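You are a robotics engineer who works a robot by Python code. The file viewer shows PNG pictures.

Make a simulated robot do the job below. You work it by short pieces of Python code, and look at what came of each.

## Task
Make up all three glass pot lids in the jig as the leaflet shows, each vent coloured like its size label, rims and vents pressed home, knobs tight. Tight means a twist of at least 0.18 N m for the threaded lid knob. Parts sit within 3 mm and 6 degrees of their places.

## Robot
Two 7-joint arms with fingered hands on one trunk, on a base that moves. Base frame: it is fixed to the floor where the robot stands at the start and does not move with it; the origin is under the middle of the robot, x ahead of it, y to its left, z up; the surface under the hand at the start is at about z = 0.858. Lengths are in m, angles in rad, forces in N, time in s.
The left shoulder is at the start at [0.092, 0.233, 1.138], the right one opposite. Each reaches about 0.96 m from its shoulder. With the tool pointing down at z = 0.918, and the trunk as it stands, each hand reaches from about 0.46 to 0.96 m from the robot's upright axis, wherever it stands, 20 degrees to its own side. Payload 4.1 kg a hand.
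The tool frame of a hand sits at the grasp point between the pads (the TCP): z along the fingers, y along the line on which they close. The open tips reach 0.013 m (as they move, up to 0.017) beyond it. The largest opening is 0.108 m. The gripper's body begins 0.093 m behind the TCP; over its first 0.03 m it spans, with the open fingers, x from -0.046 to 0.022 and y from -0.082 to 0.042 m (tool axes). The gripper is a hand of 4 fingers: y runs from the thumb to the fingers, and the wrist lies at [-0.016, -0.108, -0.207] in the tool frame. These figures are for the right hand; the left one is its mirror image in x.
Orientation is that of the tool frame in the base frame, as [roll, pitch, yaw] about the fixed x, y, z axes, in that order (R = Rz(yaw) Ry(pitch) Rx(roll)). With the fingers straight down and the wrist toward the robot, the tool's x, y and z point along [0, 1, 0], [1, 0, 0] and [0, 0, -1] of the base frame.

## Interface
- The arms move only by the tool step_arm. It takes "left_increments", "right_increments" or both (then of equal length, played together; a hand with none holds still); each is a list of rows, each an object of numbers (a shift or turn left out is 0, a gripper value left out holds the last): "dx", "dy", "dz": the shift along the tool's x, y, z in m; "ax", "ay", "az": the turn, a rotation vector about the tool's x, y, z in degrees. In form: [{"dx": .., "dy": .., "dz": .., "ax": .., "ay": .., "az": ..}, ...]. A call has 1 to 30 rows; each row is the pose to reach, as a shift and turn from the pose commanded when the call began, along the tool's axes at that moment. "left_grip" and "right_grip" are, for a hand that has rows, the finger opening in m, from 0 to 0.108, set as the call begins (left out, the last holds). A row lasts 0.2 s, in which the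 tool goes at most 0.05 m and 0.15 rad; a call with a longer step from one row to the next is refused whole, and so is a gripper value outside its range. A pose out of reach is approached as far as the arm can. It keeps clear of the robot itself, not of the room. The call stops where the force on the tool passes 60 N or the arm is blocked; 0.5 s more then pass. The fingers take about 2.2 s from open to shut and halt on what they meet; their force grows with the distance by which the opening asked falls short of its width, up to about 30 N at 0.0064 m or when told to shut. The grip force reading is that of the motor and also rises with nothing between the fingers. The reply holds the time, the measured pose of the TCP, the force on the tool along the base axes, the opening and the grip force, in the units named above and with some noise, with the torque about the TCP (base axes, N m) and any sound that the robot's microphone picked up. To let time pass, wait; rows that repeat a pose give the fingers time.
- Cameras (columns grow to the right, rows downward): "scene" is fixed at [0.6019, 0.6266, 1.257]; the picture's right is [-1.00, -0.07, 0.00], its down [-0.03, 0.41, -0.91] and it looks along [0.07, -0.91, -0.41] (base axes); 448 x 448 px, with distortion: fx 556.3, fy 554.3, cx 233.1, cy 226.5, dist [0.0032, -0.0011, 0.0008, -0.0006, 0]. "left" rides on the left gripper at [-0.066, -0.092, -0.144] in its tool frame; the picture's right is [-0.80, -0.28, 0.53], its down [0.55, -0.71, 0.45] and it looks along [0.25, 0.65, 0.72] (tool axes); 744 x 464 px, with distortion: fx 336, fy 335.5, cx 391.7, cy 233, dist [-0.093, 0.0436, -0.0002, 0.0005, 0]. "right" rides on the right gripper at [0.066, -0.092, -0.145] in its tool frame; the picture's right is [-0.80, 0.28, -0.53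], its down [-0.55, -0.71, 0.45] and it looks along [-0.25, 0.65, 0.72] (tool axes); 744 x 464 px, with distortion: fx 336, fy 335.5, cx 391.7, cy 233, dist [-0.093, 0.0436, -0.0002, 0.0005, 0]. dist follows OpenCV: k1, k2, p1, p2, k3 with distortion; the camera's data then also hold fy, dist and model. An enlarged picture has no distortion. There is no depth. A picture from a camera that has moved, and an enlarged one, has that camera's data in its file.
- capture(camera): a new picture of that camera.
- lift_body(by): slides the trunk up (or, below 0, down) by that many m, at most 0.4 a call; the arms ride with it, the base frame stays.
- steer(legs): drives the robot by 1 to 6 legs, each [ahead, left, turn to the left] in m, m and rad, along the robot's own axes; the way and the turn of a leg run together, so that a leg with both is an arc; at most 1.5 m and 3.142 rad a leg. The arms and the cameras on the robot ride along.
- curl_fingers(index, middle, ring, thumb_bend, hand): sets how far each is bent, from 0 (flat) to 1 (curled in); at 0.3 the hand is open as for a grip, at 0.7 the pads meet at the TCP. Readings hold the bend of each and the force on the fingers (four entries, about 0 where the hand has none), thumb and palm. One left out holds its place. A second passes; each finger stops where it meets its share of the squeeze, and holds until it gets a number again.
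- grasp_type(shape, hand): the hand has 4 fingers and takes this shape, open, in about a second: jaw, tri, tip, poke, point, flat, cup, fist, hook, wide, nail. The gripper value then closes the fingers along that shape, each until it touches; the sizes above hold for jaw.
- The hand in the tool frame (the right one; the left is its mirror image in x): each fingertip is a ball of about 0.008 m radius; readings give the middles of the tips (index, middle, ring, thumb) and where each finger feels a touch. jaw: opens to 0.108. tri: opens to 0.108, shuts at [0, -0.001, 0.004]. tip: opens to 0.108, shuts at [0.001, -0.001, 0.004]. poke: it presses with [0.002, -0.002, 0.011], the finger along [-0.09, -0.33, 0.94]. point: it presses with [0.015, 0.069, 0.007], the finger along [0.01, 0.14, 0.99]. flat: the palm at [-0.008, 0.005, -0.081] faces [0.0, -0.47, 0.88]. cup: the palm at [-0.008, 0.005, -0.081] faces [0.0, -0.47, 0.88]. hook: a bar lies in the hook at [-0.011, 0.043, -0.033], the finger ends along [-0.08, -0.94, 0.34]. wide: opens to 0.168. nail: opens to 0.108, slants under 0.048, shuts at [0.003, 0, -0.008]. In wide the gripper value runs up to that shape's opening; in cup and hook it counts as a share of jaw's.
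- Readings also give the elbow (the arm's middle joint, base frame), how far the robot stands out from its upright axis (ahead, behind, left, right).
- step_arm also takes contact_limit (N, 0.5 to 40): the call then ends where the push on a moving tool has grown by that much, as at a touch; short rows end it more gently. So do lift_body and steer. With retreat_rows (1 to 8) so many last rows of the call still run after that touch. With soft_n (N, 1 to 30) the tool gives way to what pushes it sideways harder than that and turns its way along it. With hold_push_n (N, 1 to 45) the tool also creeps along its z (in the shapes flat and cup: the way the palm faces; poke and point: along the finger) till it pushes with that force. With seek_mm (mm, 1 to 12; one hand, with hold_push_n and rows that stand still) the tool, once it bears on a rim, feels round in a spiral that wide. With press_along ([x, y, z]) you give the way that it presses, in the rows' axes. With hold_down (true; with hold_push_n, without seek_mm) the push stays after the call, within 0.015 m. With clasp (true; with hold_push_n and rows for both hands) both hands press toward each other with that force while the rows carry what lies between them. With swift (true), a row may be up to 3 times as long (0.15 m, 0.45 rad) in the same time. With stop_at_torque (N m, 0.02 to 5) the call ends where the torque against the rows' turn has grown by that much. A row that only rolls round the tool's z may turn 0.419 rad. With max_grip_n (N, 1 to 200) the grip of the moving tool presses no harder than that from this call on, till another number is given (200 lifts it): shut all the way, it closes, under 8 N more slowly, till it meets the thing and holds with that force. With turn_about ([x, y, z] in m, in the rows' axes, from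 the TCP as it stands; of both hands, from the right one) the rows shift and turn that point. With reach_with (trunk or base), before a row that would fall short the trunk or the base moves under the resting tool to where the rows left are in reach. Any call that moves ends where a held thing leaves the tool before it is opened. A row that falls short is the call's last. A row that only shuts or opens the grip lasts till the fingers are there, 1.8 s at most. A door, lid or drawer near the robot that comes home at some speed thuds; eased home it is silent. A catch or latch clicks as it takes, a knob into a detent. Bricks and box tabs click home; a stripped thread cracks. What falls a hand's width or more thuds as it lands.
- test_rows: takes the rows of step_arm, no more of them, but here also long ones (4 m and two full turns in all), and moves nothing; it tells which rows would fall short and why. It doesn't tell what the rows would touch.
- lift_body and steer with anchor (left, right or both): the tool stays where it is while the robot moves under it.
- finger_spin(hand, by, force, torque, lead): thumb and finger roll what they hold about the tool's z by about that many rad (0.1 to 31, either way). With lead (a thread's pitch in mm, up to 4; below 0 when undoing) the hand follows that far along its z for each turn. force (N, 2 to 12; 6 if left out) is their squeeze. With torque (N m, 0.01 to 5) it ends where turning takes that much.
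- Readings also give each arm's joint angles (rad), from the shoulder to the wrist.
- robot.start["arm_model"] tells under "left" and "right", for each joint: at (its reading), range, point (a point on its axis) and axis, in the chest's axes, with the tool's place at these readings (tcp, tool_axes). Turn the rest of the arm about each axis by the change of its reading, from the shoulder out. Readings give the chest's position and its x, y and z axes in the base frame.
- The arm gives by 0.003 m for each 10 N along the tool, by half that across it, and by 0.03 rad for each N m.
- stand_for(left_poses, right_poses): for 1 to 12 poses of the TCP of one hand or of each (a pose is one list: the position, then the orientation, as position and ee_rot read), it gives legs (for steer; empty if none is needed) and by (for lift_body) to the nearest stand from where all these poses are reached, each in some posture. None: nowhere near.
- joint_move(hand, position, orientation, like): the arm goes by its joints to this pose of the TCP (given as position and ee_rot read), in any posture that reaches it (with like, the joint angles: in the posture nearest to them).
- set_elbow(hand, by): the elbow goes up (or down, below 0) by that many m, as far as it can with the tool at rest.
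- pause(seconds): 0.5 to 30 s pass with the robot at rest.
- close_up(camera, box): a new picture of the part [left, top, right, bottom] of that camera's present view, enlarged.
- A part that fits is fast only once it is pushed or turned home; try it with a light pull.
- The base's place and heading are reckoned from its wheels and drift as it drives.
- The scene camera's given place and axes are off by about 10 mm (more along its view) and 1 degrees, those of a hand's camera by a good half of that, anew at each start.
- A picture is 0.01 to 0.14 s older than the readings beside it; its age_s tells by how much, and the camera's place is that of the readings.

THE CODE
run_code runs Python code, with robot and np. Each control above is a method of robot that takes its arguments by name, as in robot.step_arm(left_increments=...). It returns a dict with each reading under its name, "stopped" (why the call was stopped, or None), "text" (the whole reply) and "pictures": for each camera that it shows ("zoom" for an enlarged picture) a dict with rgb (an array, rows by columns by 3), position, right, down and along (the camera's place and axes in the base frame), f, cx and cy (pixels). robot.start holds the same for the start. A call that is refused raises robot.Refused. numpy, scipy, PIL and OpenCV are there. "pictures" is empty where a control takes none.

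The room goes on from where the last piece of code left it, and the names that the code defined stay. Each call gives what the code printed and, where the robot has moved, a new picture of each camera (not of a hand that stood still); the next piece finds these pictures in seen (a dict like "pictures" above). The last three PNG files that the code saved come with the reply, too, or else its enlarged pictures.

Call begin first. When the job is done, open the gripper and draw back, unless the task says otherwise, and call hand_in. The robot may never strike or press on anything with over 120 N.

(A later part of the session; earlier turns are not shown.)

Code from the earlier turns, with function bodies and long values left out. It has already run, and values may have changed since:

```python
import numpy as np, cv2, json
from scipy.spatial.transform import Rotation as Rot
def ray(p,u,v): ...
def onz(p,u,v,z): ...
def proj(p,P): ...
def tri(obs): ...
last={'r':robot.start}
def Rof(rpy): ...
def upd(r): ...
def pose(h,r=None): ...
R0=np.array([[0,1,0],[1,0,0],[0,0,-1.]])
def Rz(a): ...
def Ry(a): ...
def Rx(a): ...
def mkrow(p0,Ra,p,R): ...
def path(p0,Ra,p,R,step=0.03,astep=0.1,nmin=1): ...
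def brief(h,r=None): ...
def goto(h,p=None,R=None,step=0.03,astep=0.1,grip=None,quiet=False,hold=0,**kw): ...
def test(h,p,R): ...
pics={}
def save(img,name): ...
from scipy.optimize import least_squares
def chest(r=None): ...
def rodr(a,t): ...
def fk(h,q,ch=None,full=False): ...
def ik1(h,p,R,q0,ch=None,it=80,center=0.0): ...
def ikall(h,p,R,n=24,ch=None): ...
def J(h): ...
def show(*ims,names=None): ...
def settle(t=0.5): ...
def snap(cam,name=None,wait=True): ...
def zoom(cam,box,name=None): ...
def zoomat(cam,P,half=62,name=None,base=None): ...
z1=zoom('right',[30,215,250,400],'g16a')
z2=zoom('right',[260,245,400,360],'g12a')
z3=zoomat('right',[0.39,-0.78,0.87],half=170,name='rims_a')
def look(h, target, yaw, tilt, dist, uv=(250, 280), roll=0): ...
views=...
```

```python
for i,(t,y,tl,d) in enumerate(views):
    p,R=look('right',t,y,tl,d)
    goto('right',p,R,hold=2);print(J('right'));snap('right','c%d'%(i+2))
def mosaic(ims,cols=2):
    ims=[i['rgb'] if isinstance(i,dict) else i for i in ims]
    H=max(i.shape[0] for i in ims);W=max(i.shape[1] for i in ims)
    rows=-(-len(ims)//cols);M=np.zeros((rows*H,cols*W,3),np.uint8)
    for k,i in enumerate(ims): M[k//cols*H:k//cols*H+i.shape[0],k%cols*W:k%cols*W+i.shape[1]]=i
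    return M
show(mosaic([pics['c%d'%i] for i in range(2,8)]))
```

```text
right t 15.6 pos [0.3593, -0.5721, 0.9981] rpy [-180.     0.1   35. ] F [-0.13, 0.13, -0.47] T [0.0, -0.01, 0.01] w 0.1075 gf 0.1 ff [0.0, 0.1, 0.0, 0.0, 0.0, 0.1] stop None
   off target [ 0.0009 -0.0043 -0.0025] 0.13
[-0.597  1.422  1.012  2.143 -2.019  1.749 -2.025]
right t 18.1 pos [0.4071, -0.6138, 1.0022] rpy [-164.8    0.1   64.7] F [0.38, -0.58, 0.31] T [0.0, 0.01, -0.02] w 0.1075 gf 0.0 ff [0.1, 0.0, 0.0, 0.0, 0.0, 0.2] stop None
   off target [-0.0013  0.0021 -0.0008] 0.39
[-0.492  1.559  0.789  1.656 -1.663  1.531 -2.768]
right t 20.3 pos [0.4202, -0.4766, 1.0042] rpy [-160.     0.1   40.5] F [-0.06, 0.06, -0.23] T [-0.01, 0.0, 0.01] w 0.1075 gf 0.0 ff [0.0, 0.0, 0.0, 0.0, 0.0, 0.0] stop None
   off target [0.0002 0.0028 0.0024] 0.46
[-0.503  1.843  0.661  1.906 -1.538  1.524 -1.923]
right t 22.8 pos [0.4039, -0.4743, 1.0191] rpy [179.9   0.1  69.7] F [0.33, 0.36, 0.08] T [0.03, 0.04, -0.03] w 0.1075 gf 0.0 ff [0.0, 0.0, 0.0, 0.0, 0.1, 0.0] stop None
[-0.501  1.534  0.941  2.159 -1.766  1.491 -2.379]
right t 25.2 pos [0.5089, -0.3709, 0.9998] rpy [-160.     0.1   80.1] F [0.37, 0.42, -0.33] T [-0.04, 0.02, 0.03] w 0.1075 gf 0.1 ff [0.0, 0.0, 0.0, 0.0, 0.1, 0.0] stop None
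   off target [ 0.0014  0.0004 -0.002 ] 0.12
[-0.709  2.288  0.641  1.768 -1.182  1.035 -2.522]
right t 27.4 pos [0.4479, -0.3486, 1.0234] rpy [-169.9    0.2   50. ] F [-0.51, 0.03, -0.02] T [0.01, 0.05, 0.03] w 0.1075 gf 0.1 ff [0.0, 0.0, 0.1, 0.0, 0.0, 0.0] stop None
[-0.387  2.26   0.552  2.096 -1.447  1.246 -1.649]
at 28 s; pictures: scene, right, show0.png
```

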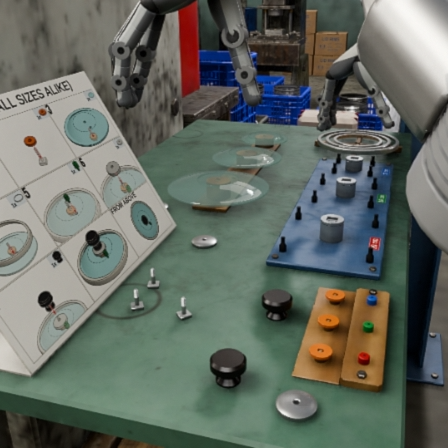

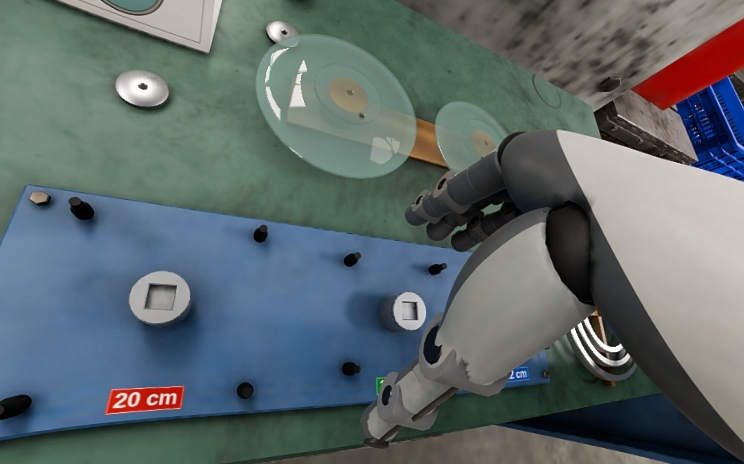

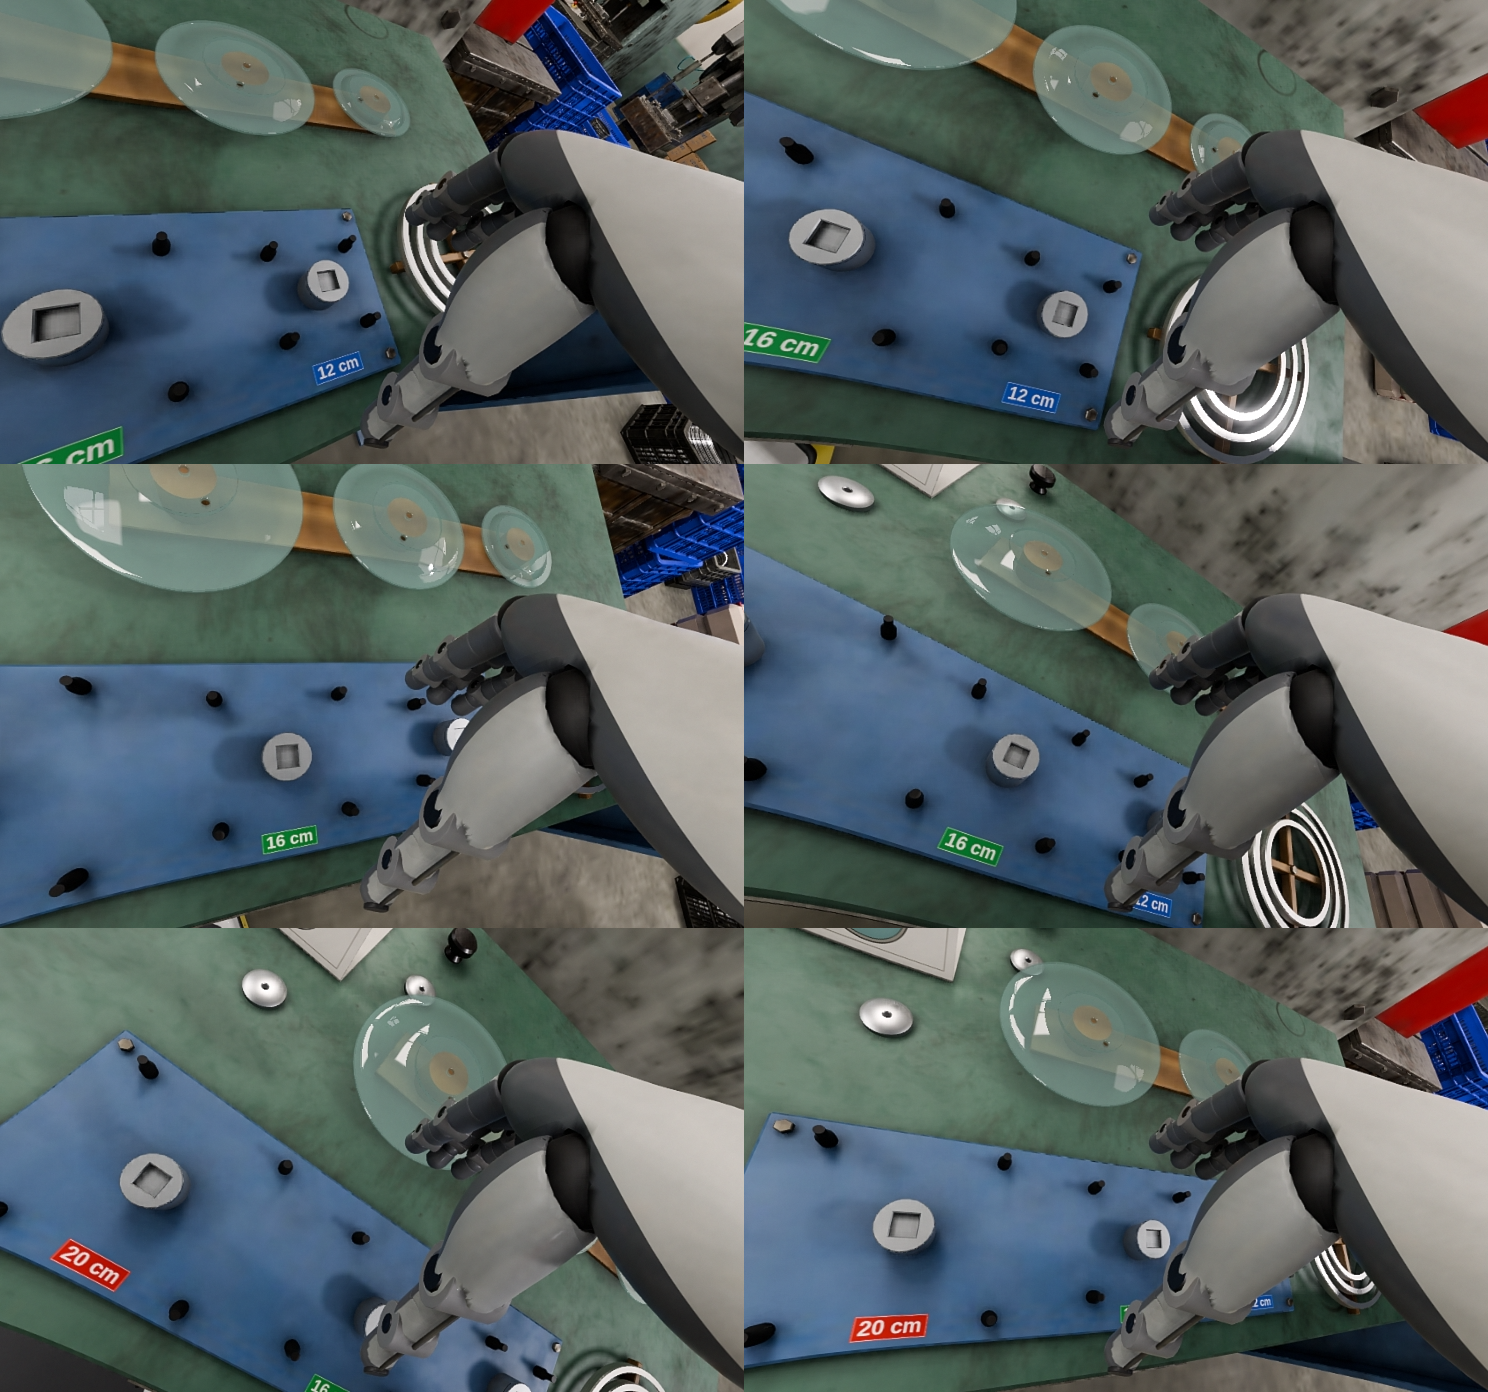

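```python
def camRt(p): 
    R=np.array([p['right'],p['down'],p['along']],float).T
    U,_,V=np.linalg.svd(R);return U@V,np.array(p['position'],float)
CAL={'right':np.zeros(6),'left':np.zeros(6),'scene':np.zeros(6)}
def C(p,cal=None):
    cal=CAL[p['cam']] if cal is None else cal
    R,t=camRt(p);R2=R@Rot.from_rotvec(cal[:3]).as_matrix();q=dict(p)
    q['position']=t+R@cal[3:];q['right'],q['down'],q['along']=R2.T;return q
def undist(p,uv):
    uv=np.array(uv,float).reshape(-1,1,2);fy=p.get('fy',p['f'])
    K=np.array([[p['f'],0,p['cx']],[0,fy,p['cy']],[0,0,1.]])
    d=np.array(p['dist'],float) if 'dist' in p else np.zeros(5)
    xy=cv2.undistortPointsIter(uv,K,d,None,None,(3,50,1e-9)).reshape(-1,2)
    return np.c_[xy,np.ones(len(xy))]
def rect(p,center,size,res,z,yaw=0):
    # top view: image up = +x(yaw), image right = -y
    n=int(size/res);a=(np.arange(n)-(n-1)/2)*res
    U,V=np.meshgrid(a,a);c,s=np.cos(np.radians(yaw)),np.sin(np.radians(yaw))
    X=center[0]+(-V)*c-(-U)*s;Y=center[1]+(-V)*s+(-U)*c
    P=np.stack([X,Y,np.full_like(X,z)],-1).reshape(-1,3)
    uv=proj(p,P).astype(np.float32)
    dep=(P-p['position'])@p['along'];lat=np.linalg.norm(P-p['position'],axis=1)
    uv[dep/lat<0.5]=-100
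    uv=uv.reshape(n,n,2)
    return cv2.remap(p['rgb'],uv[...,0],uv[...,1],cv2.INTER_CUBIC),uv,P.reshape(n,n,3)
handmask=np.full((464,744),255,np.uint8)
cv2.fillPoly(handmask,[np.array([[395,200],[490,135],[540,118],[744,168],[744,464],[690,464],[590,320],[510,400],[440,430],[385,464],[350,440],[372,380],[415,320],[445,260],[395,235]])],0)
sift=cv2.SIFT_create(contrastThreshold=0.012)
def feats(p,mask,cen,size=0.9,res=0.0007,z=0.865):
    out=[]
    g=cv2.cvtColor(p['rgb'],cv2.COLOR_RGB2GRAY)
    im,uv,P=rect(C(p),cen,size,res,z)
    m=cv2.remap(mask,uv[...,0],uv[...,1],cv2.INTER_NEAREST);m=cv2.erode(m,np.ones((15,15),np.uint8))
    k,d=sift.detectAndCompute(cv2.cvtColor(im,cv2.COLOR_RGB2GRAY),m)
    xy=np.array([a.pt for a in k],np.float32)-0.25
    px=np.c_[cv2.remap(uv[...,0],xy[:,:1],xy[:,1:],cv2.INTER_LINEAR),cv2.remap(uv[...,1],xy[:,:1],xy[:,1:],cv2.INTER_LINEAR)]
    return px,d,xy*res
def matches(names,mask,cen,**kw):
    F={n:feats(pics[n],mask,cen,**kw) for n in names};M=[]
    bf=cv2.BFMatcher()
    for i,a in enumerate(names):
        for b in names[i+1:]:
            mm=bf.knnMatch(F[a][1],F[b][1],k=2)
            g=[(m.queryIdx,m.trainIdx) for m,n in mm if m.distance<0.7*n.distance and np.linalg.norm(F[a][2][m.queryIdx]-F[b][2][m.trainIdx])<0.03]
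            if len(g)>3:
                g=np.array(g);M.append((a,b,undist(pics[a],F[a][0][g[:,0]]),undist(pics[b],F[b][0][g[:,1]])))
    return M
def pairres(M,calf,pts=False):
    res=[];PP=[]
    for a,b,xa,xb in M:
        Ra,ta=camRt(C(pics[a],calf(a)));Rb,tb=camRt(C(pics[b],calf(b)))
        ra=xa@Ra.T;rb=xb@Rb.T;ra/=np.linalg.norm(ra,axis=1)[:,None];rb/=np.linalg.norm(rb,axis=1)[:,None]
        n=np.cross(ra,rb);nn=np.linalg.norm(n,axis=1)
        e=(n@(tb-ta))/nn
        sa=(np.cross(tb-ta,rb)*n).sum(1)/nn**2;sb=(np.cross(tb-ta,ra)*n).sum(1)/nn**2
        res.append(e/np.hypot(sa,sb)*336);PP.append((ta+ra*sa[:,None]+tb+rb*sb[:,None])/2)
    return (np.concatenate(res),np.vstack(PP)) if pts else np.concatenate(res)
names=['c%d'%i for i in range(8)]+['r0']
M=matches(names,handmask,[0.55,-0.5])
print([(a,b,len(x)) for a,b,x,_ in M])
print('before',np.median(np.abs(pairres(M,lambda n:np.zeros(6)))))
sol=least_squares(lambda c:np.r_[pairres(M,lambda n:c),c[:3]/0.02,c[3:]/0.01],np.zeros(6),loss='cauchy',f_scale=0.5,x_scale=0.01)
print(np.degrees(sol.x[:3]),sol.x[3:]*1000,np.median(np.abs(sol.fun)))
cov=np.linalg.inv(sol.jac.T@sol.jac)*0.25;print(np.sqrt(np.diag(cov))*[57,57,57,1e3,1e3,1e3])
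e,P=pairres(M,lambda n:sol.x,True)
h,b=np.histogram(P[np.abs(e)<0.6,2],np.arange(0.84,0.90,0.002));print(list(zip(b.round(3),h)))
```

```text
[('c0', 'c1', 28), ('c0', 'c2', 7), ('c0', 'c3', 10), ('c0', 'c4', 6), ('c1', 'c2', 9), ('c1', 'c3', 11), ('c2', 'c3', 74), ('c2', 'c4', 30), ('c2', 'c5', 21), ('c2', 'c7', 7), ('c2', 'r0', 5), ('c3', 'c4', 50), ('c3', 'c5', 39), ('c3', 'c7', 6), ('c3', 'r0', 4), ('c4', 'c5', 60), ('c4', 'c6', 8), ('c4', 'c7', 9), ('c4', 'r0', 26), ('c5', 'c6', 27), ('c5', 'c7', 28), ('c5', 'r0', 25), ('c6', 'c7', 100), ('c6', 'r0', 95), ('c7', 'r0', 91)]
before 1.2045204334518735
[ 0.0397 -0.366   0.0171] [-6.8316  4.3696  6.079 ] 0.358737812997854
[0.0755 0.0592 0.0418 0.4369 0.4273 0.4338]
[(np.float64(0.84), np.int64(7)), (np.float64(0.842), np.int64(7)), (np.float64(0.844), np.int64(26)), (np.float64(0.846), np.int64(33)), (np.float64(0.848), np.int64(12)), (np.float64(0.85), np.int64(14)), (np.float64(0.852), np.int64(17)), (np.float64(0.854), np.int64(86)), (np.float64(0.856), np.int64(143)), (np.float64(0.858), np.int64(36)), (np.float64(0.86), np.int64(44)), (np.float64(0.862), np.int64(10)), (np.float64(0.864), np.int64(11)), (np.float64(0.866), np.int64(4)), (np.float64(0.868), np.int64(3)), (np.float64(0.87), np.int64(4)), (np.float64(0.872), np.int64(5)), (np.float64(0.874), np.int64(2)), (np.float64(0.876), np.int64(4)), (np.float64(0.878), np.int64(3)), (np.float64(0.88), np.int64(5)), (np.float64(0.882), np.int64(6)), (np.float64(0.884), np.int64(4)), (np.float64(0.886), np.int64(4)), (np.float64(0.888), np.int64(1)), (np.float64(0.89), np.int64(5)), (np.float64(0.892), np.int64(2)), (np.float64(0.894), np.int64(3)), (np.float64(0.896), np.int64(1)), (np.float64(0.898), np.int64(0))]
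at 28 s; pictures: none, as the robot has not moved
```

```python
CAL['right']=sol.x.copy()
def T(*obs): 
    X,e=tri([(C(pics[n]),u,v) for n,u,v in obs]);return X,np.array(e)*1000
print('post20',T(('c6',154,252),('c7',161,297),('r0',162,271)))
print('post16',T(('c2',55,323),('c3',83,236),('c4',287,292),('c5',271,293),('c7',409,310)))
print('post12',T(('c2',327,280),('c3',320,313)))
print('g20 hole',T(('c4',183,5),('c5',300,89),('c6',451,143),('c7',350,92)))
print('g16 hole',T(('c0',158,296),('c2',246,66),('c3',359,74),('c4',409,51)))
print('g12 hole',T(('c0',329,297),('c1',208,135),('c2',378,99),('c4',522,79)))
print('washer a',T(('c5',103,25),('c6',265,58),('c7',142,86)))
print('washer b',T(('c6',421,60),('c7',283,31)))
z1=zoomat('right',[0.497,-0.231,0.88],half=62,name='z1')
z2=zoom('right',[20,170,144,247],'z2')
z3=zoom('right',[200,205,380,317],'z3')
show(z1,z2,z3)
```

```text
post20 (array([ 0.4877, -0.2303,  0.8884]), array([0.4, 0.7, 0.9]))
post16 (array([ 0.44  , -0.4332,  0.8857]), array([0.7, 0.1, 0.2, 1.2, 1.3]))
post12 (array([ 0.4022, -0.5972,  0.8827]), array([0.3, 0.3]))
g20 hole (array([ 0.6884, -0.4195,  0.8923]), array([0.7, 0.9, 0.6, 0.9]))
g16 hole (array([ 0.6424, -0.6209,  0.8881]), array([3.8, 2.2, 7.8, 3. ]))
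g12 hole (array([ 0.6048, -0.7915,  0.8804]), array([1.8, 1.4, 2.1, 1. ]))
washer a (array([ 0.6939, -0.2214,  0.8564]), array([0.2, 0.1, 0.1]))
washer b (array([ 0.793 , -0.365 ,  0.8633]), array([0.4, 0.4]))
at 28 s; pictures: show0.png, show1.png, show2.png
```

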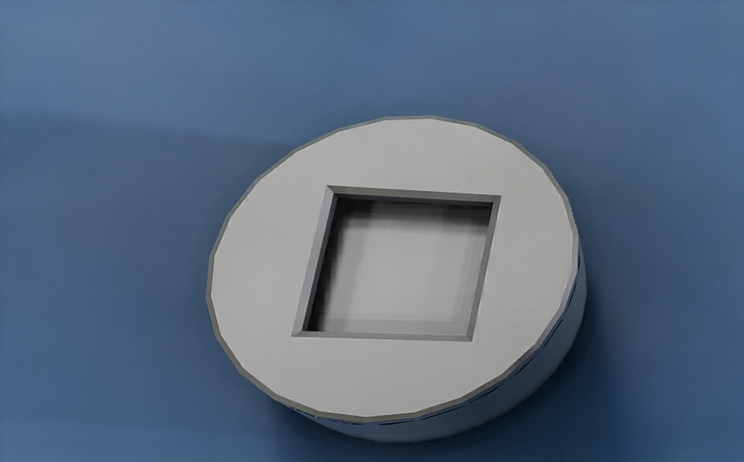

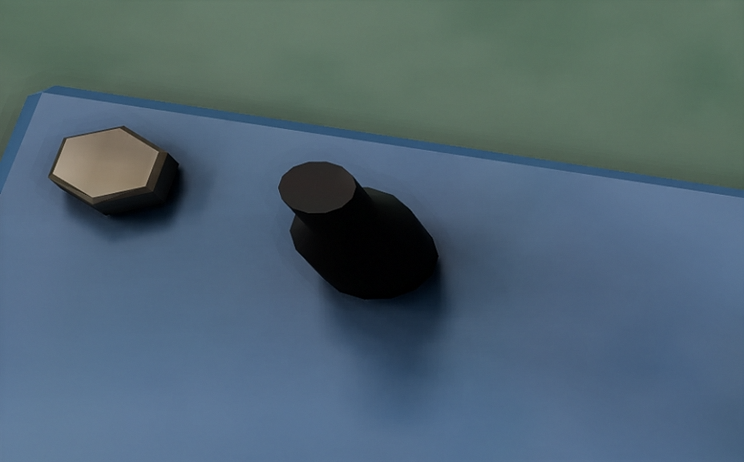

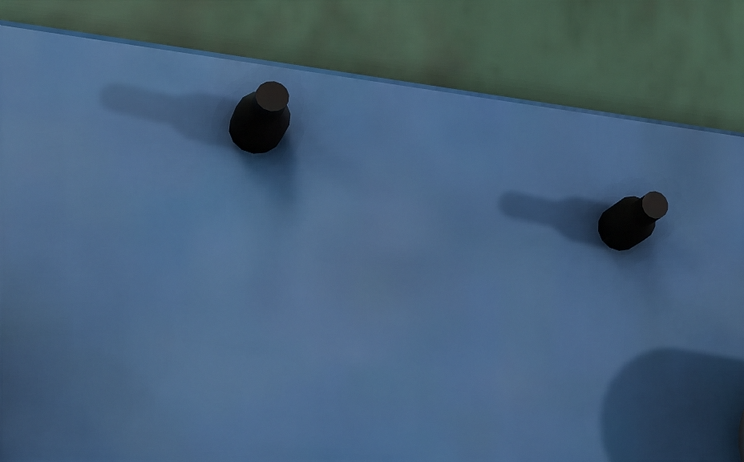

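```python
tp=np.array([0.44,-0.40,1.0]);tR=Rz(-30)@R0
goto('right',tp,tR)
for i in range(4):
    settle();print(pose('right')[0]-tp,np.degrees(Rot.from_matrix(pose('right')[1]@tR.T).as_rotvec()),J('right'))
goto('right',tp,tR)
for i in range(2):
    settle();print(pose('right')[0]-tp,np.degrees(Rot.from_matrix(pose('right')[1]@tR.T).as_rotvec()),J('right'))
goto('right',tp,tR)
for i in range(2):
    settle();print(pose('right')[0]-tp,np.degrees(Rot.from_matrix(pose('right')[1]@tR.T).as_rotvec()),J('right'))
ims=[rect(C(pics[n]),c,0.3,0.0005,0.856,yaw=-13.1)[0] for n,c in (('c7',[0.4877,-0.2303]),('c4',[0.44,-0.4332]),('c3',[0.4022,-0.5972]))]
show(mosaic(ims,3))
```

```text
right t 29.0 pos [0.4427, -0.4003, 0.9994] rpy [180.   -0.5  60.2] F [1.1, -0.4, -0.3] T [0.01, 0.01, 0.0] w 0.1075 gf 0.1 ff [0.0, 0.0, 0.1, 0.0, 0.0, 0.0] stop None
   off target [ 0.0027 -0.0003 -0.0006] 0.51
[ 0.0026 -0.0002 -0.0005] [ 0.2938 -0.0639  0.1035] [-0.255  1.957  0.485  2.232 -1.765  1.311 -1.799]
[ 0.0026  0.0001 -0.0004] [ 0.2938 -0.0639  0.1035] [-0.255  1.957  0.485  2.232 -1.765  1.311 -1.799]
[ 0.0026  0.0002 -0.0004] [ 0.2938 -0.0639  0.1035] [-0.255  1.957  0.485  2.232 -1.765  1.311 -1.799]
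[ 0.0027  0.0002 -0.0004] [ 0.2938 -0.0639  0.1035] [-0.255  1.957  0.485  2.232 -1.765  1.311 -1.799]
right t 31.5 pos [0.4377, -0.3987, 1.0002] rpy [179.7   0.1  60.2] F [-0.2, 1.3, -0.5] T [0.02, 0.0, -0.02] w 0.1075 gf 0.1 ff [0.0, 0.0, 0.0, 0.0, 0.0, 0.0] stop None
   off target [-0.0023  0.0013  0.0002] 0.38
[-0.0021  0.0012  0.0001] [-0.2591 -0.2206  0.1609] [-0.25   1.951  0.487  2.241 -1.77   1.325 -1.796]
[-0.0021  0.0012  0.    ] [-0.2591 -0.2206  0.1609] [-0.25   1.951  0.487  2.241 -1.77   1.325 -1.796]
right t 33.0 pos [0.4414, -0.4011, 0.9992] rpy [179.8   0.1  60.2] F [-0.2, -0.5, 0.1] T [0.02, 0.01, -0.01] w 0.1075 gf 0.0 ff [0.0, 0.1, 0.1, 0.1, 0.0, 0.0] stop None
[ 0.0012 -0.001  -0.0007] [-0.2591 -0.2206  0.1609] [-0.251  1.95   0.485  2.236 -1.772  1.321 -1.803]
[ 0.0012 -0.001  -0.0007] [-0.2591 -0.2206  0.1609] [-0.251  1.95   0.485  2.236 -1.772  1.321 -1.803]
at 34 s; pictures: scene, right, show0.png
```

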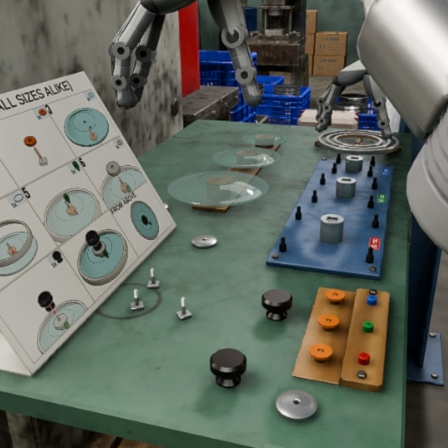

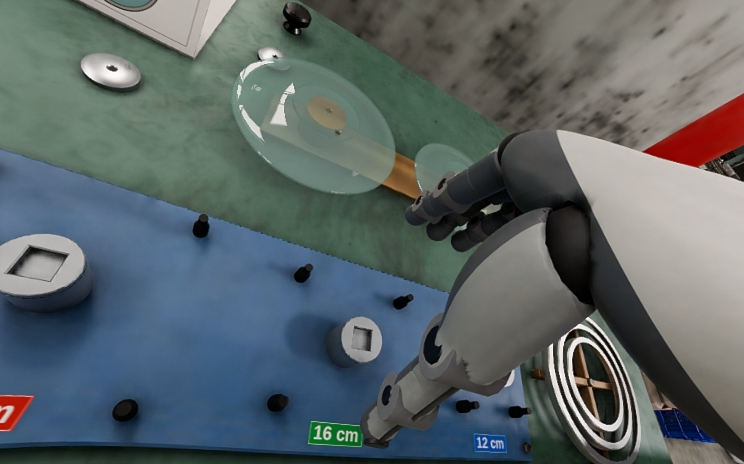

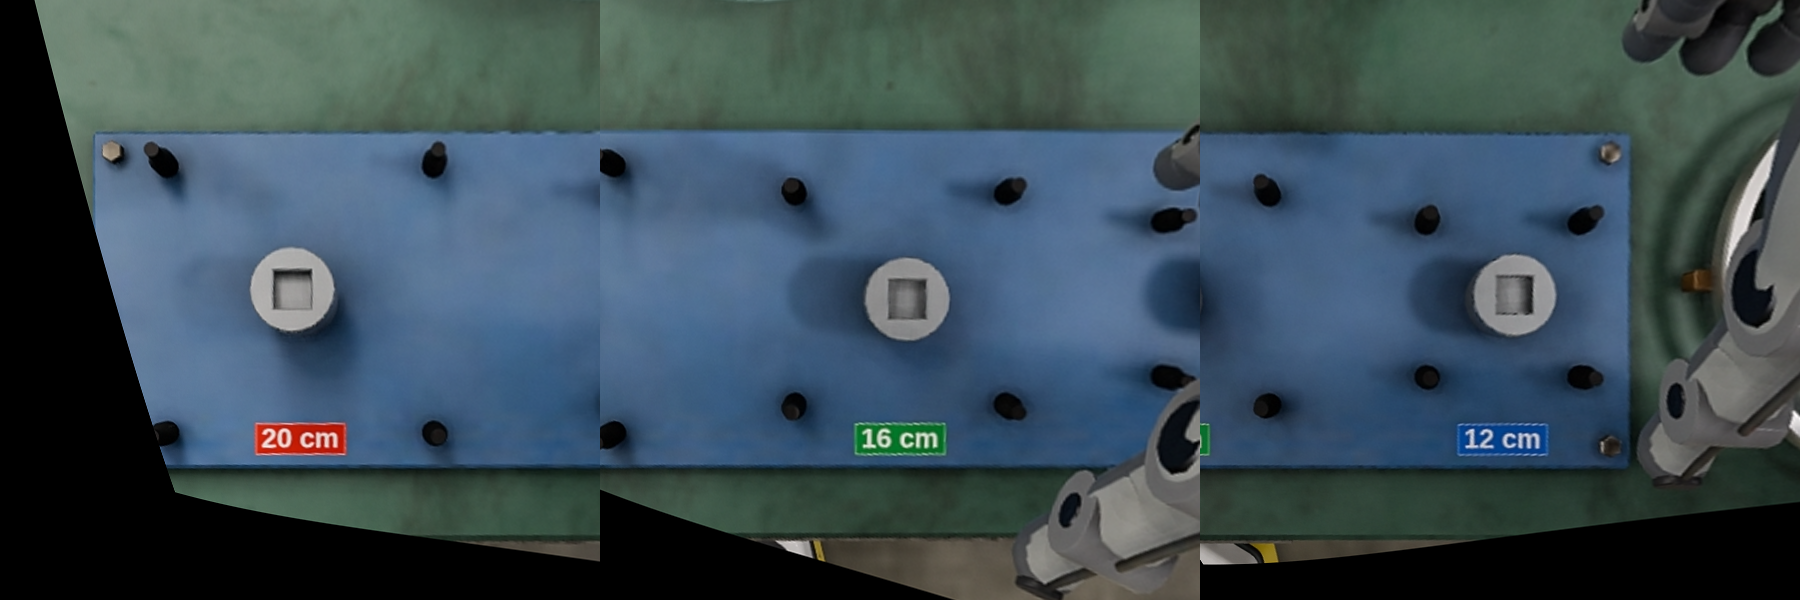

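```python
def rel(h,rows,**kw): return upd(robot.step_arm(**{h+'_increments':rows},**kw))
def e(): 
    p,R=pose('right');return tR.T@(p-tp)*1000,np.degrees(Rot.from_matrix(tR.T@R).as_rotvec()).round(2),last['r']['time_s'],last['r']['chest position']
for i in range(4):
    rel('right',[dict(dx=0)]);print('zero',*e())
for i in range(5):
    rel('right',[dict(dx=0.001)]);print('+1x',*e())
for i in range(5):
    rel('right',[dict(dx=-0.001)]);print('-1x',*e())
for i in range(3):
    rel('right',[dict(dz=0.005)]);print('+5z',*e())
for i in range(3):
    rel('right',[dict(dz=-0.001*k) for k in range(1,6)]);print('-5z slow',*e())
for i in range(3):
    rel('right',[dict(dx=0)]*5);print('zero5',*e())
```

```text
zero [-0.216   1.6258  0.7   ] [-0.32 -0.11 -0.16] 34.3 [0.0035, -0.0014, 1.1047]
zero [-0.266   1.5392  0.7   ] [-0.32 -0.11 -0.16] 34.6 [0.0035, -0.0014, 1.1047]
zero [-0.266   1.5392  0.7   ] [-0.32 -0.11 -0.16] 34.9 [0.0035, -0.0014, 1.1047]
zero [-0.216   1.6258  0.7   ] [-0.32 -0.11 -0.16] 35.2 [0.0035, -0.0014, 1.1047]
+1x [1.9294 1.5419 1.4   ] [-0.32 -0.11 -0.16] 35.9 [0.0035, -0.0013, 1.1047]
+1x [ 2.2392  1.4785 -0.3   ] [-0.32 -0.11 -0.16] 36.5 [0.0035, -0.0014, 1.1047]
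+1x [ 2.599   1.5017 -0.4   ] [-0.32 -0.17 -0.16] 37.2 [0.0035, -0.0011, 1.1047]
+1x [4.8347 2.1739 0.3   ] [-0.32 -0.17 -0.16] 37.7 [0.0035, -0.0012, 1.1047]
+1x [4.9347 2.3471 0.6   ] [-0.32 -0.11 -0.16] 37.9 [0.0035, -0.0015, 1.1047]
-1x [ 5.1337 -0.3081  0.4   ] [-0.32 -0.11 -0.16] 38.3 [0.0035, -0.0014, 1.1047]
-1x [1.8892 0.8722 1.5   ] [-0.21 -0.11 -0.16] 39.0 [0.0035, -0.0015, 1.1047]
-1x [3.9847 0.7017 1.5   ] [-0.32 -0.11 -0.16] 39.3 [0.0035, -0.0014, 1.1047]
-1x [0.1036 0.9794 1.1   ] [-0.32 -0.11 -0.16] 40.0 [0.0035, -0.0014, 1.1047]
-1x [-0.9088  2.0258  0.7   ] [-0.21 -0.11 -0.16] 40.4 [0.0035, -0.0014, 1.1047]
+5z [-0.3402 -1.1892  6.2   ] [-0.21 -0.11 -0.16] 41.0 [0.0035, -0.0014, 1.1047]
+5z [-0.466   1.1928 11.6   ] [-0.21 -0.11 -0.16] 41.5 [0.0036, -0.0015, 1.1047]
+5z [ 1.516   0.6258 16.9   ] [-0.21 -0.17 -0.16] 42.0 [0.0036, -0.0012, 1.1047]
-5z slow [-0.3196  0.6464 10.9   ] [-0.32 -0.11 -0.16] 43.3 [0.0035, -0.0013, 1.1047]
-5z slow [-0.5624  1.8258  6.3   ] [-0.32 -0.11 -0.16] 44.7 [0.0035, -0.0014, 1.1047]
-5z slow [-0.4928  0.7464  0.8   ] [-0.21 -0.11 -0.16] 45.9 [0.0035, -0.0014, 1.1047]
zero5 [-0.4928  0.7464  0.8   ] [-0.32 -0.11 -0.16] 47.0 [0.0035, -0.0014, 1.1047]
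zero5 [-0.4928  0.7464  0.8   ] [-0.32 -0.11 -0.16] 48.1 [0.0035, -0.0014, 1.1047]
zero5 [-0.4928  0.7464  0.8   ] [-0.32 -0.11 -0.16] 49.2 [0.0035, -0.0014, 1.1047]
at 49 s; pictures: scene
```

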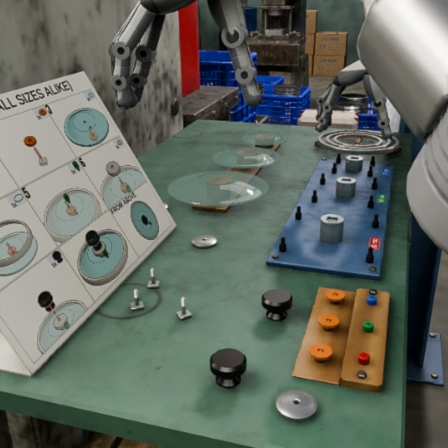

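```python
LAB16=np.array([0.3722,-0.4174,0.856])
def labshift(ref=None):
    z=zoomat('right',[0.44,-0.4332,0.8857],half=62)
    im=rect(C(z),[0.44,-0.4332],0.05,0.0001,0.8865,yaw=-13.1)[0]
    g=cv2.cvtColor(im,cv2.COLOR_RGB2GRAY).astype(np.float32)
    if ref is None: return g
    w=np.eye(2,3,dtype=np.float32)
    _,w=cv2.findTransformECC(ref,g,w,cv2.MOTION_TRANSLATION,(3,100,1e-6),None,15)
    return w[:,2]*0.1
ref=labshift()
for s in (0.0002,0.0004,0.0007,-0.0004,-0.002):
    for i in range(3):
        rel('right',[dict(dx=s)]);settle();print(s,*e()[:3],labshift(ref))
show(ref.astype(np.uint8))
```

```text
0.0002 [-0.4928  0.7464  0.8   ] [-0.32 -0.11 -0.16] 50.0 [-0.0022  0.0054]
0.0002 [-0.4928  0.7464  0.8   ] [-0.32 -0.11 -0.16] 50.8 [-0.0053  0.0065]
0.0002 [-0.4928  0.7464  0.8   ] [-0.32 -0.11 -0.16] 51.6 [-0.0154  0.0059]
0.0004 [0.1036 0.9794 1.7   ] [-0.32 -0.11 -0.16] 52.7 [-0.5436 -0.2823]
0.0004 [0.1036 0.9794 1.7   ] [-0.32 -0.11 -0.16] 53.4 [-0.5395 -0.2955]
0.0004 [0.1036 0.9794 1.7   ] [-0.32 -0.11 -0.16] 54.2 [-0.5377 -0.3004]
0.0007 [1.3562 0.949  0.6   ] [-0.32 -0.11 -0.16] 55.2 [ 1.5696 -1.2517]
0.0007 [3.8981 0.7517 0.6   ] [-0.32 -0.11 -0.16] 56.1 [-0.8796  0.598 ]
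0.0007 [4.2213 0.9115 0.8   ] [-0.32 -0.11 -0.16] 56.9 [-0.9684  0.5621]
-0.0004 [4.2213 0.9115 0.8   ] [-0.32 -0.11 -0.16] 57.7 [-0.8944  0.5376]
-0.0004 [1.9892 1.0454 0.4   ] [-0.21 -0.11 -0.16] 58.5 [-0.2303  0.2578]
-0.0004 [3.0454 1.4749 0.2   ] [-0.32 -0.11 -0.16] 59.5 [-0.8914  1.0785]
-0.002 [1.5758 0.1294 0.3   ] [-0.32 -0.11 -0.16] 60.6 [ 1.3049 -1.1953]
-0.002 [-1.1758  0.5634  0.6   ] [-0.32 -0.11 -0.16] 61.8 [-1.6331  1.0575]
-0.002 [-3.5641  1.8268  0.9   ] [-0.32 -0.11 -0.16] 62.8 [1.3426 0.9934]
at 63 s; pictures: scene, show0.png
```

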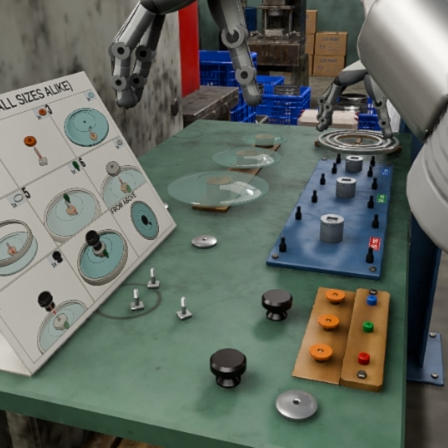

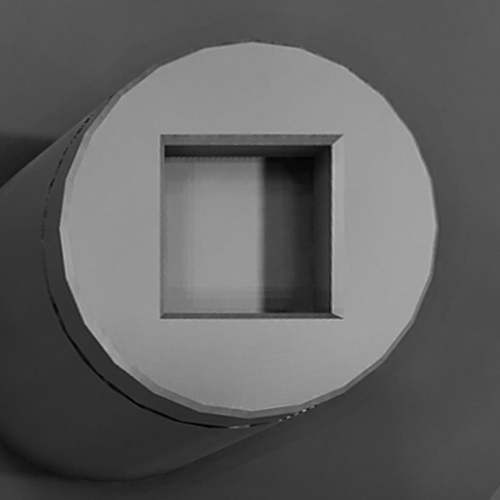

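```python
box=[290,300,414,377]
z0=zoom('right',box);zc=C(z0)
def gr(z):
    q=dict(zc);q['rgb']=z['rgb']
    return cv2.cvtColor(rect(q,[0.44,-0.4332],0.045,0.0001,0.8865,yaw=-30)[0],cv2.COLOR_RGB2GRAY).astype(np.float32)
ref=gr(z0);p00=pose('right')[0];cmd=0
for s in (0.001,0.001,0.001,0.001,-0.001,-0.001,-0.001,-0.001,0.0003,0.0003,0.0003,0.0003,-0.0012):
    rel('right',[dict(dx=s)]);settle();cmd+=s
    z=zoom('right',box);w=np.eye(2,3,dtype=np.float32)
    _,w=cv2.findTransformECC(ref,gr(z),w,cv2.MOTION_TRANSLATION,(3,100,1e-6),None,25)
    print(round(cmd*1000,1),'img',(w[:,2]*0.1).round(2),'read',(tR.T@(pose('right')[0]-p00)*1000).round(2),'cam',(tR.T@(z['position']-z0['position'])*1000).round(2),(z['along']-z0['along']).round(4),'fk',(tR.T@(fk('right',J('right'))[0]-p00)*1000).round(2))
```

```text
1.0 img [ 1.24 -0.5 ] read [ 0.38 -1.14 -1.  ] cam [ 2.02  0.1  -0.6 ] [-0.0001 -0.0001 -0.0001] fk [-0.19 -5.36 -1.36]
2.0 img [ 1.61 -0.12] read [ 1.93 -0.65 -0.8 ] cam [ 2.36  0.49 -0.7 ] [-0.0001 -0.0003  0.    ] fk [ 0.42 -5.3  -1.44]
3.0 img [2.79 0.08] read [ 2.75 -1.24  0.1 ] cam [ 4.08 -0.74 -0.6 ] [-0.0007 -0.0006  0.    ] fk [ 2.5  -5.4  -2.36]
4.0 img [3.72 0.41] read [ 2.88 -1.2  -1.1 ] cam [ 4.53  0.85 -0.8 ] [-0.001  -0.0008 -0.0002] fk [ 2.68 -4.7  -1.46]
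3.0 img [2.65 0.26] read [ 1.71 -0.64  0.2 ] cam [3.48 1.22 0.1 ] [-0.0002  0.0008 -0.0008] fk [ 1.88 -4.64 -1.87]
2.0 img [ 2.13 -0.05] read [ 2.39 -1.26 -0.2 ] cam [ 2.61  0.11 -0.5 ] [-0.0014 -0.0006 -0.0005] fk [ 1.29 -5.44 -2.18]
1.0 img [ 1.09 -0.14] read [ 0.68 -0.62 -0.5 ] cam [3.32 0.16 0.2 ] [ 0.0004 -0.0003  0.0003] fk [-0.21 -5.31 -1.37]
0.0 img [0.17 0.25] read [ 0.58 -0.8  -1.3 ] cam [ 2.57  1.06 -0.8 ] [ 0.0004  0.0011 -0.0008] fk [-0.71 -5.01 -2.35]
0.3 img [0.17 0.26] read [ 0.67 -0.85 -1.4 ] cam [ 2.57  1.06 -0.8 ] [ 0.0005  0.0011 -0.0007] fk [-0.71 -5.01 -2.35]
0.6 img [0.54 0.35] read [ 0.62 -0.93 -1.9 ] cam [ 2.86  1.35 -0.5 ] [ 0.0004  0.001  -0.0007] fk [-0.1  -4.93 -2.09]
0.9 img [0.57 0.38] read [ 0.62 -0.93 -1.9 ] cam [ 2.95  1.3  -0.5 ] [ 0.0005  0.0011 -0.0007] fk [-0.1  -4.93 -2.09]
1.2 img [0.56 0.39] read [ 0.62 -0.93 -1.9 ] cam [ 2.95  1.3  -0.5 ] [ 0.0005  0.0011 -0.0007] fk [-0.1  -4.93 -2.09]
0.0 img [-0.13 -0.08] read [-0.66 -0.54 -0.8 ] cam [0.41 0.11 0.8 ] [-0.0005 -0.0001 -0.0004] fk [-1.31 -4.93 -1.57]
at 75 s; pictures: scene, 192_zoom.png, 195_zoom.png, 198_zoom.png
```

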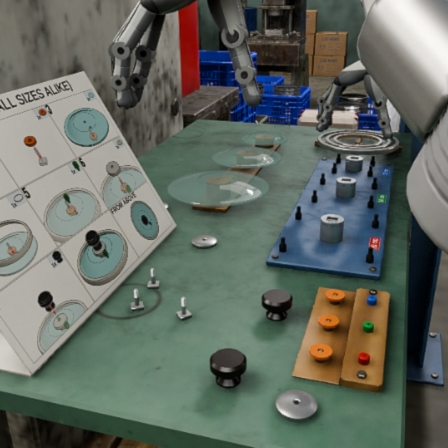

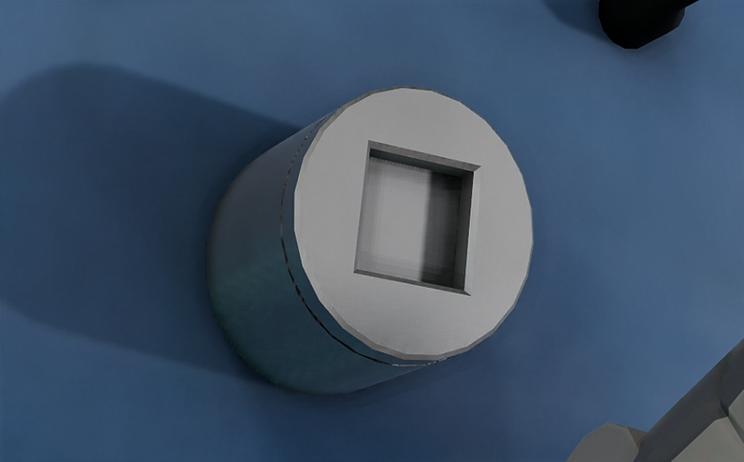

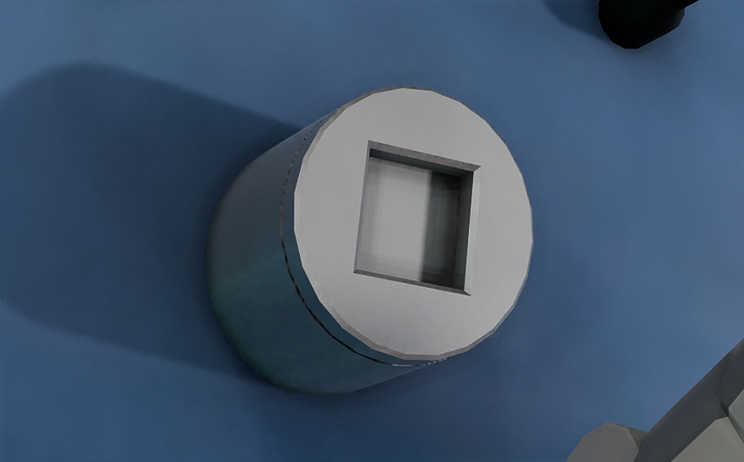

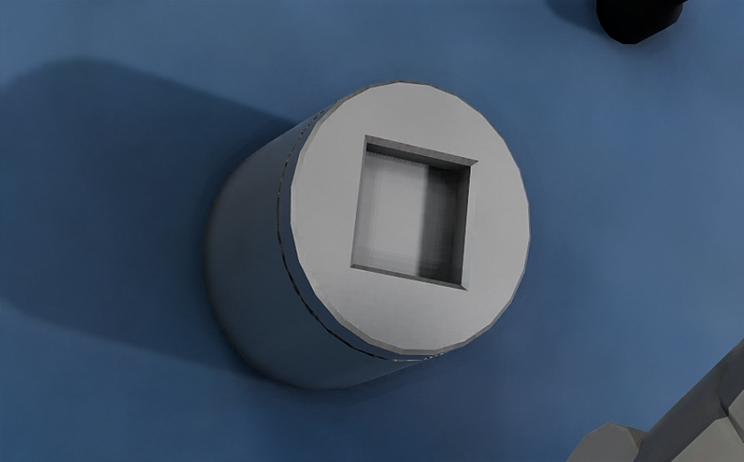

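```python
CMD={h:list(pose(h)) for h in ('left','right')};NS={'left':1,'right':1}
def sync(h):
    CMD[h]=list(pose(h));NS[h]=1
def blend(h):
    p,R=pose(h)
    if np.linalg.norm(p-CMD[h][0])>0.006 or Rot.from_matrix(CMD[h][1].T@R).magnitude()>0.035: 
        print('  resync',h,(p-CMD[h][0])*1000,np.degrees(Rot.from_matrix(CMD[h][1].T@R).magnitude()));sync(h);return
    NS[h]=min(NS[h]+1,8);k=1/NS[h]
    CMD[h][0]=CMD[h][0]+k*(p-CMD[h][0])
    CMD[h][1]=CMD[h][1]@Rot.from_rotvec(k*Rot.from_matrix(CMD[h][1].T@R).as_rotvec()).as_matrix()
def run(poses,grips={},free=True,**kw):
    # poses: {hand:[(p,R),...]}
    a={}
    for h,P in poses.items():
        a[h+'_increments']=[mkrow(*CMD[h],*q) for q in P]
        if grips.get(h) is not None: a[h+'_grip']=float(grips[h])
    r=upd(robot.step_arm(**a,**kw))
    for h,P in poses.items():
        moved=np.linalg.norm(P[-1][0]-CMD[h][0])>0.0015
        if r['stopped'] or 'out of reach' in r['text'] or any(k in kw for k in ('hold_push_n','soft_n')): sync(h)
        else:
            CMD[h]=[np.array(P[-1][0]),np.array(P[-1][1])]
            if free and moved: blend(h)
    extra=[l for l in r['text'].split('\n') if not l.startswith(('left_','right_','time_s','trunk travel','robot x','stands out','chest'))]
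    if extra: print('  !',extra)
    return r
def goto(h,p=None,R=None,step=0.03,astep=0.1,grip=None,quiet=False,hold=0,free=True,**kw):
    p0,Ra=CMD[h]; p=p0 if p is None else np.array(p,float); R=Ra if R is None else R
    P=path(p0,Ra,p,R,step,astep); P+= [P[-1]]*hold
    while P:
        ch,P=P[:30],P[30:]
        r=run({h:ch},{h:grip},free=free,**kw)
        if r['stopped'] or 'out of reach' in r['text']: break
    if not quiet: brief(h)
    return r
def move(h,d,**kw): return goto(h,CMD[h][0]+np.array(d,float),**kw)
def snap(cam,name=None,wait=True):
    if wait: settle()
    p=dict(robot.capture(camera=cam)['pictures'][cam])
    return tag(p,cam,name)
def tag(p,cam,name):
    if cam!='scene': p['tool']=pose(cam);p['cmd']=[x.copy() for x in CMD[cam]]
    p['cam']=cam
    if name: pics[name]=p
    return p
def zoom(cam,box,name=None):
    return tag(dict(robot.close_up(camera=cam,box=[int(round(b)) for b in box])['pictures']['zoom']),cam,name)
def zoomat(cam,P,half=62,name=None,base=None):
    base=base or snap(cam,wait=False)
    u,v=proj(C(base),P);W,H=(448,448) if cam=='scene' else (744,464)
    hw=half;hh=half*H/W
    u=min(max(u,hw),W-hw);v=min(max(v,hh),H-hh)
    return zoom(cam,[u-hw,v-hh,u+hw,v+hh],name)
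POST={20:np.array([0.4877,-0.2303,0.8884]),16:np.array([0.44,-0.4332,0.8865]),12:np.array([0.4022,-0.5972,0.8827])}
plan=[(-30,0,0,0.24,(350,290)),(-60,0,0,0.24,(330,290)),(-65,20,0,0.26,(200,250)),(-30,30,0,0.25,(300,200)),(-5,15,-10,0.25,(200,350)),(-5,-10,0,0.25,(340,270)),(-35,-12,-15,0.26,(250,150)),(-35,10,20,0.27,(330,330)),(-50,25,-20,0.25,(300,280)),(-15,25,15,0.3,(150,200)),(-75,5,10,0.28,(300,300)),(-30,5,0,0.36,(300,260))]
q=J('right')
for y,tl,ro,d,uv in plan:
    p,R=look('right',POST[16],y,tl,d,uv,ro);q,er,m=ik1('right',p,R,q,center=0.3)
    low=min((p+R@np.array(t))[2] for t in last['r']['right_fingertips'])
    print(p,round(low,3),q.round(2),round(er,4),round(m,2))
```

```text
[ 0.4148 -0.4288  0.9437] 0.94 [-0.4   1.74  0.56  2.3  -1.94  1.36 -1.87] 0.0 0.22
[ 0.4128 -0.4268  0.9493] 0.945 [-0.4   2.22  0.35  2.26 -1.78  1.31 -1.15] 0.0 0.26
[ 0.3527 -0.4973  0.9752] 0.95 [-0.63  1.62  0.88  2.04 -1.66  1.74 -1.71] 0.0 0.27
[ 0.38   -0.481   0.9624] 0.928 [-0.41  1.73  0.51  1.87 -1.46  1.55 -2.36] 0.0 0.46
[ 0.504  -0.4897  0.9823] 0.961 [-0.57  2.17  0.42  1.71 -1.33  0.98 -2.83] 0.0 0.18
[ 0.3903 -0.4489  0.9427] 0.931 [-0.67  1.32  0.88  2.32 -1.91  1.12 -2.61] 0.0 0.19
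[ 0.3101 -0.466   0.9476] 0.935 [-0.78  1.59  0.99  2.51 -2.19  1.75 -1.8 ] 0.0568 0.0
[ 0.4277 -0.464   0.9776] 0.957 [-0.47  1.48  0.75  2.05 -1.68  1.33 -2.08] 0.0 0.47
[ 0.442  -0.4536  0.9729] 0.941 [-0.65  2.35  0.43  1.74 -1.26  1.33 -2.09] 0.0 0.22
[ 0.3907 -0.6079  0.9612] 0.928 [-0.41  1.52  0.6   1.46 -1.41  1.55 -2.98] 0.0 0.03
[ 0.3912 -0.4323  0.9893] 0.978 [-0.28  1.87  0.54  2.28 -1.75  1.69 -1.05] 0.0 0.23
[ 0.358  -0.4318  1.0599] 1.05 [-0.51  1.66  1.08  2.22 -1.62  1.71 -2.09] 0.0 0.3
at 75 s; pictures: none, as the robot has not moved
```

```python
K1=[]
for i,(y,tl,ro,d,uv) in enumerate(plan):
    if i in (6,9): continue
    p,R=look('right',POST[16],y,tl,d+0.015,uv,ro)
    goto('right',p,R,quiet=True);b=snap('right','k%db'%i)
    zoomat('right',POST[16],62,'k%d'%i,base=b);K1.append('k%d'%i)
ims=[rect(C(pics[n]),POST[16],0.045,0.00015,0.8865,yaw=-13.1)[0] for n in K1]
show(mosaic(ims,5))
for n in K1:
    p=pics[n];R,t=camRt(p);print(n,p['cmd'][1].T@(t-p['cmd'][0]),np.degrees(Rot.from_matrix(p['cmd'][1].T@R).as_rotvec()),np.degrees(Rot.from_matrix(p['tool'][1].T@R).as_rotvec()))
```

```text
! ["right joints allow a turn about the tool's z of: [4.189, -0.698]"]
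  ! ["right joints allow a turn about the tool's z of: [4.712, -1.222]"]
  ! ["right joints allow a turn about the tool's z of: [5.061, -1.047]"]
  ! ["right joints allow a turn about the tool's z of: [2.269, -0.524]"]
  ! ["right joints allow a turn about the tool's z of: [1.92, 0.0]"]
  ! ["right joints allow a turn about the tool's z of: [1.047, -0.175]"]
  ! ["right joints allow a turn about the tool's z of: [5.411, -0.698]"]
  ! ["right joints allow a turn about the tool's z of: [1.047, -0.698]"]
  ! ["right joints allow a turn about the tool's z of: [4.538, -1.396]"]
  ! ["right joints allow a turn about the tool's z of: [5.236, -0.873]"]
k0 [ 0.0642 -0.0899 -0.1452] [-34.2653  47.7909 141.4661] [-34.3077  48.2735 141.2972]
k1 [ 0.0656 -0.0898 -0.1441] [-34.058   47.9401 141.5512] [-34.2444  48.1778 141.441 ]
k2 [ 0.0666 -0.0896 -0.1456] [-34.1529  47.8832 141.5018] [-34.1787  48.2209 141.3801]
k3 [ 0.0645 -0.0889 -0.1449] [-34.2701  48.1472 141.5159] [-34.2119  48.3454 141.3486]
k4 [ 0.0654 -0.0887 -0.1429] [-34.1837  48.0371 141.5496] [-34.2916  48.1303 141.355 ]
k5 [ 0.0673 -0.0913 -0.1462] [-34.557   47.8406 141.3169] [-34.3198  48.1206 141.2428]
k7 [ 0.0665 -0.0903 -0.143 ] [-34.2491  48.138  141.3234] [-34.1748  48.0349 141.3329]
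k8 [ 0.0671 -0.0897 -0.1443] [-34.4817  47.8596 141.3778] [-34.2346  47.9358 141.2919]
k10 [ 0.0659 -0.0905 -0.1443] [-34.1523  48.1951 141.483 ] [-34.2398  48.1971 141.3179]
k11 [ 0.064  -0.0915 -0.1434] [-34.2535  48.4729 141.4829] [-34.4269  48.2434 141.4804]
at 99 s; pictures: scene, right, show0.png
```

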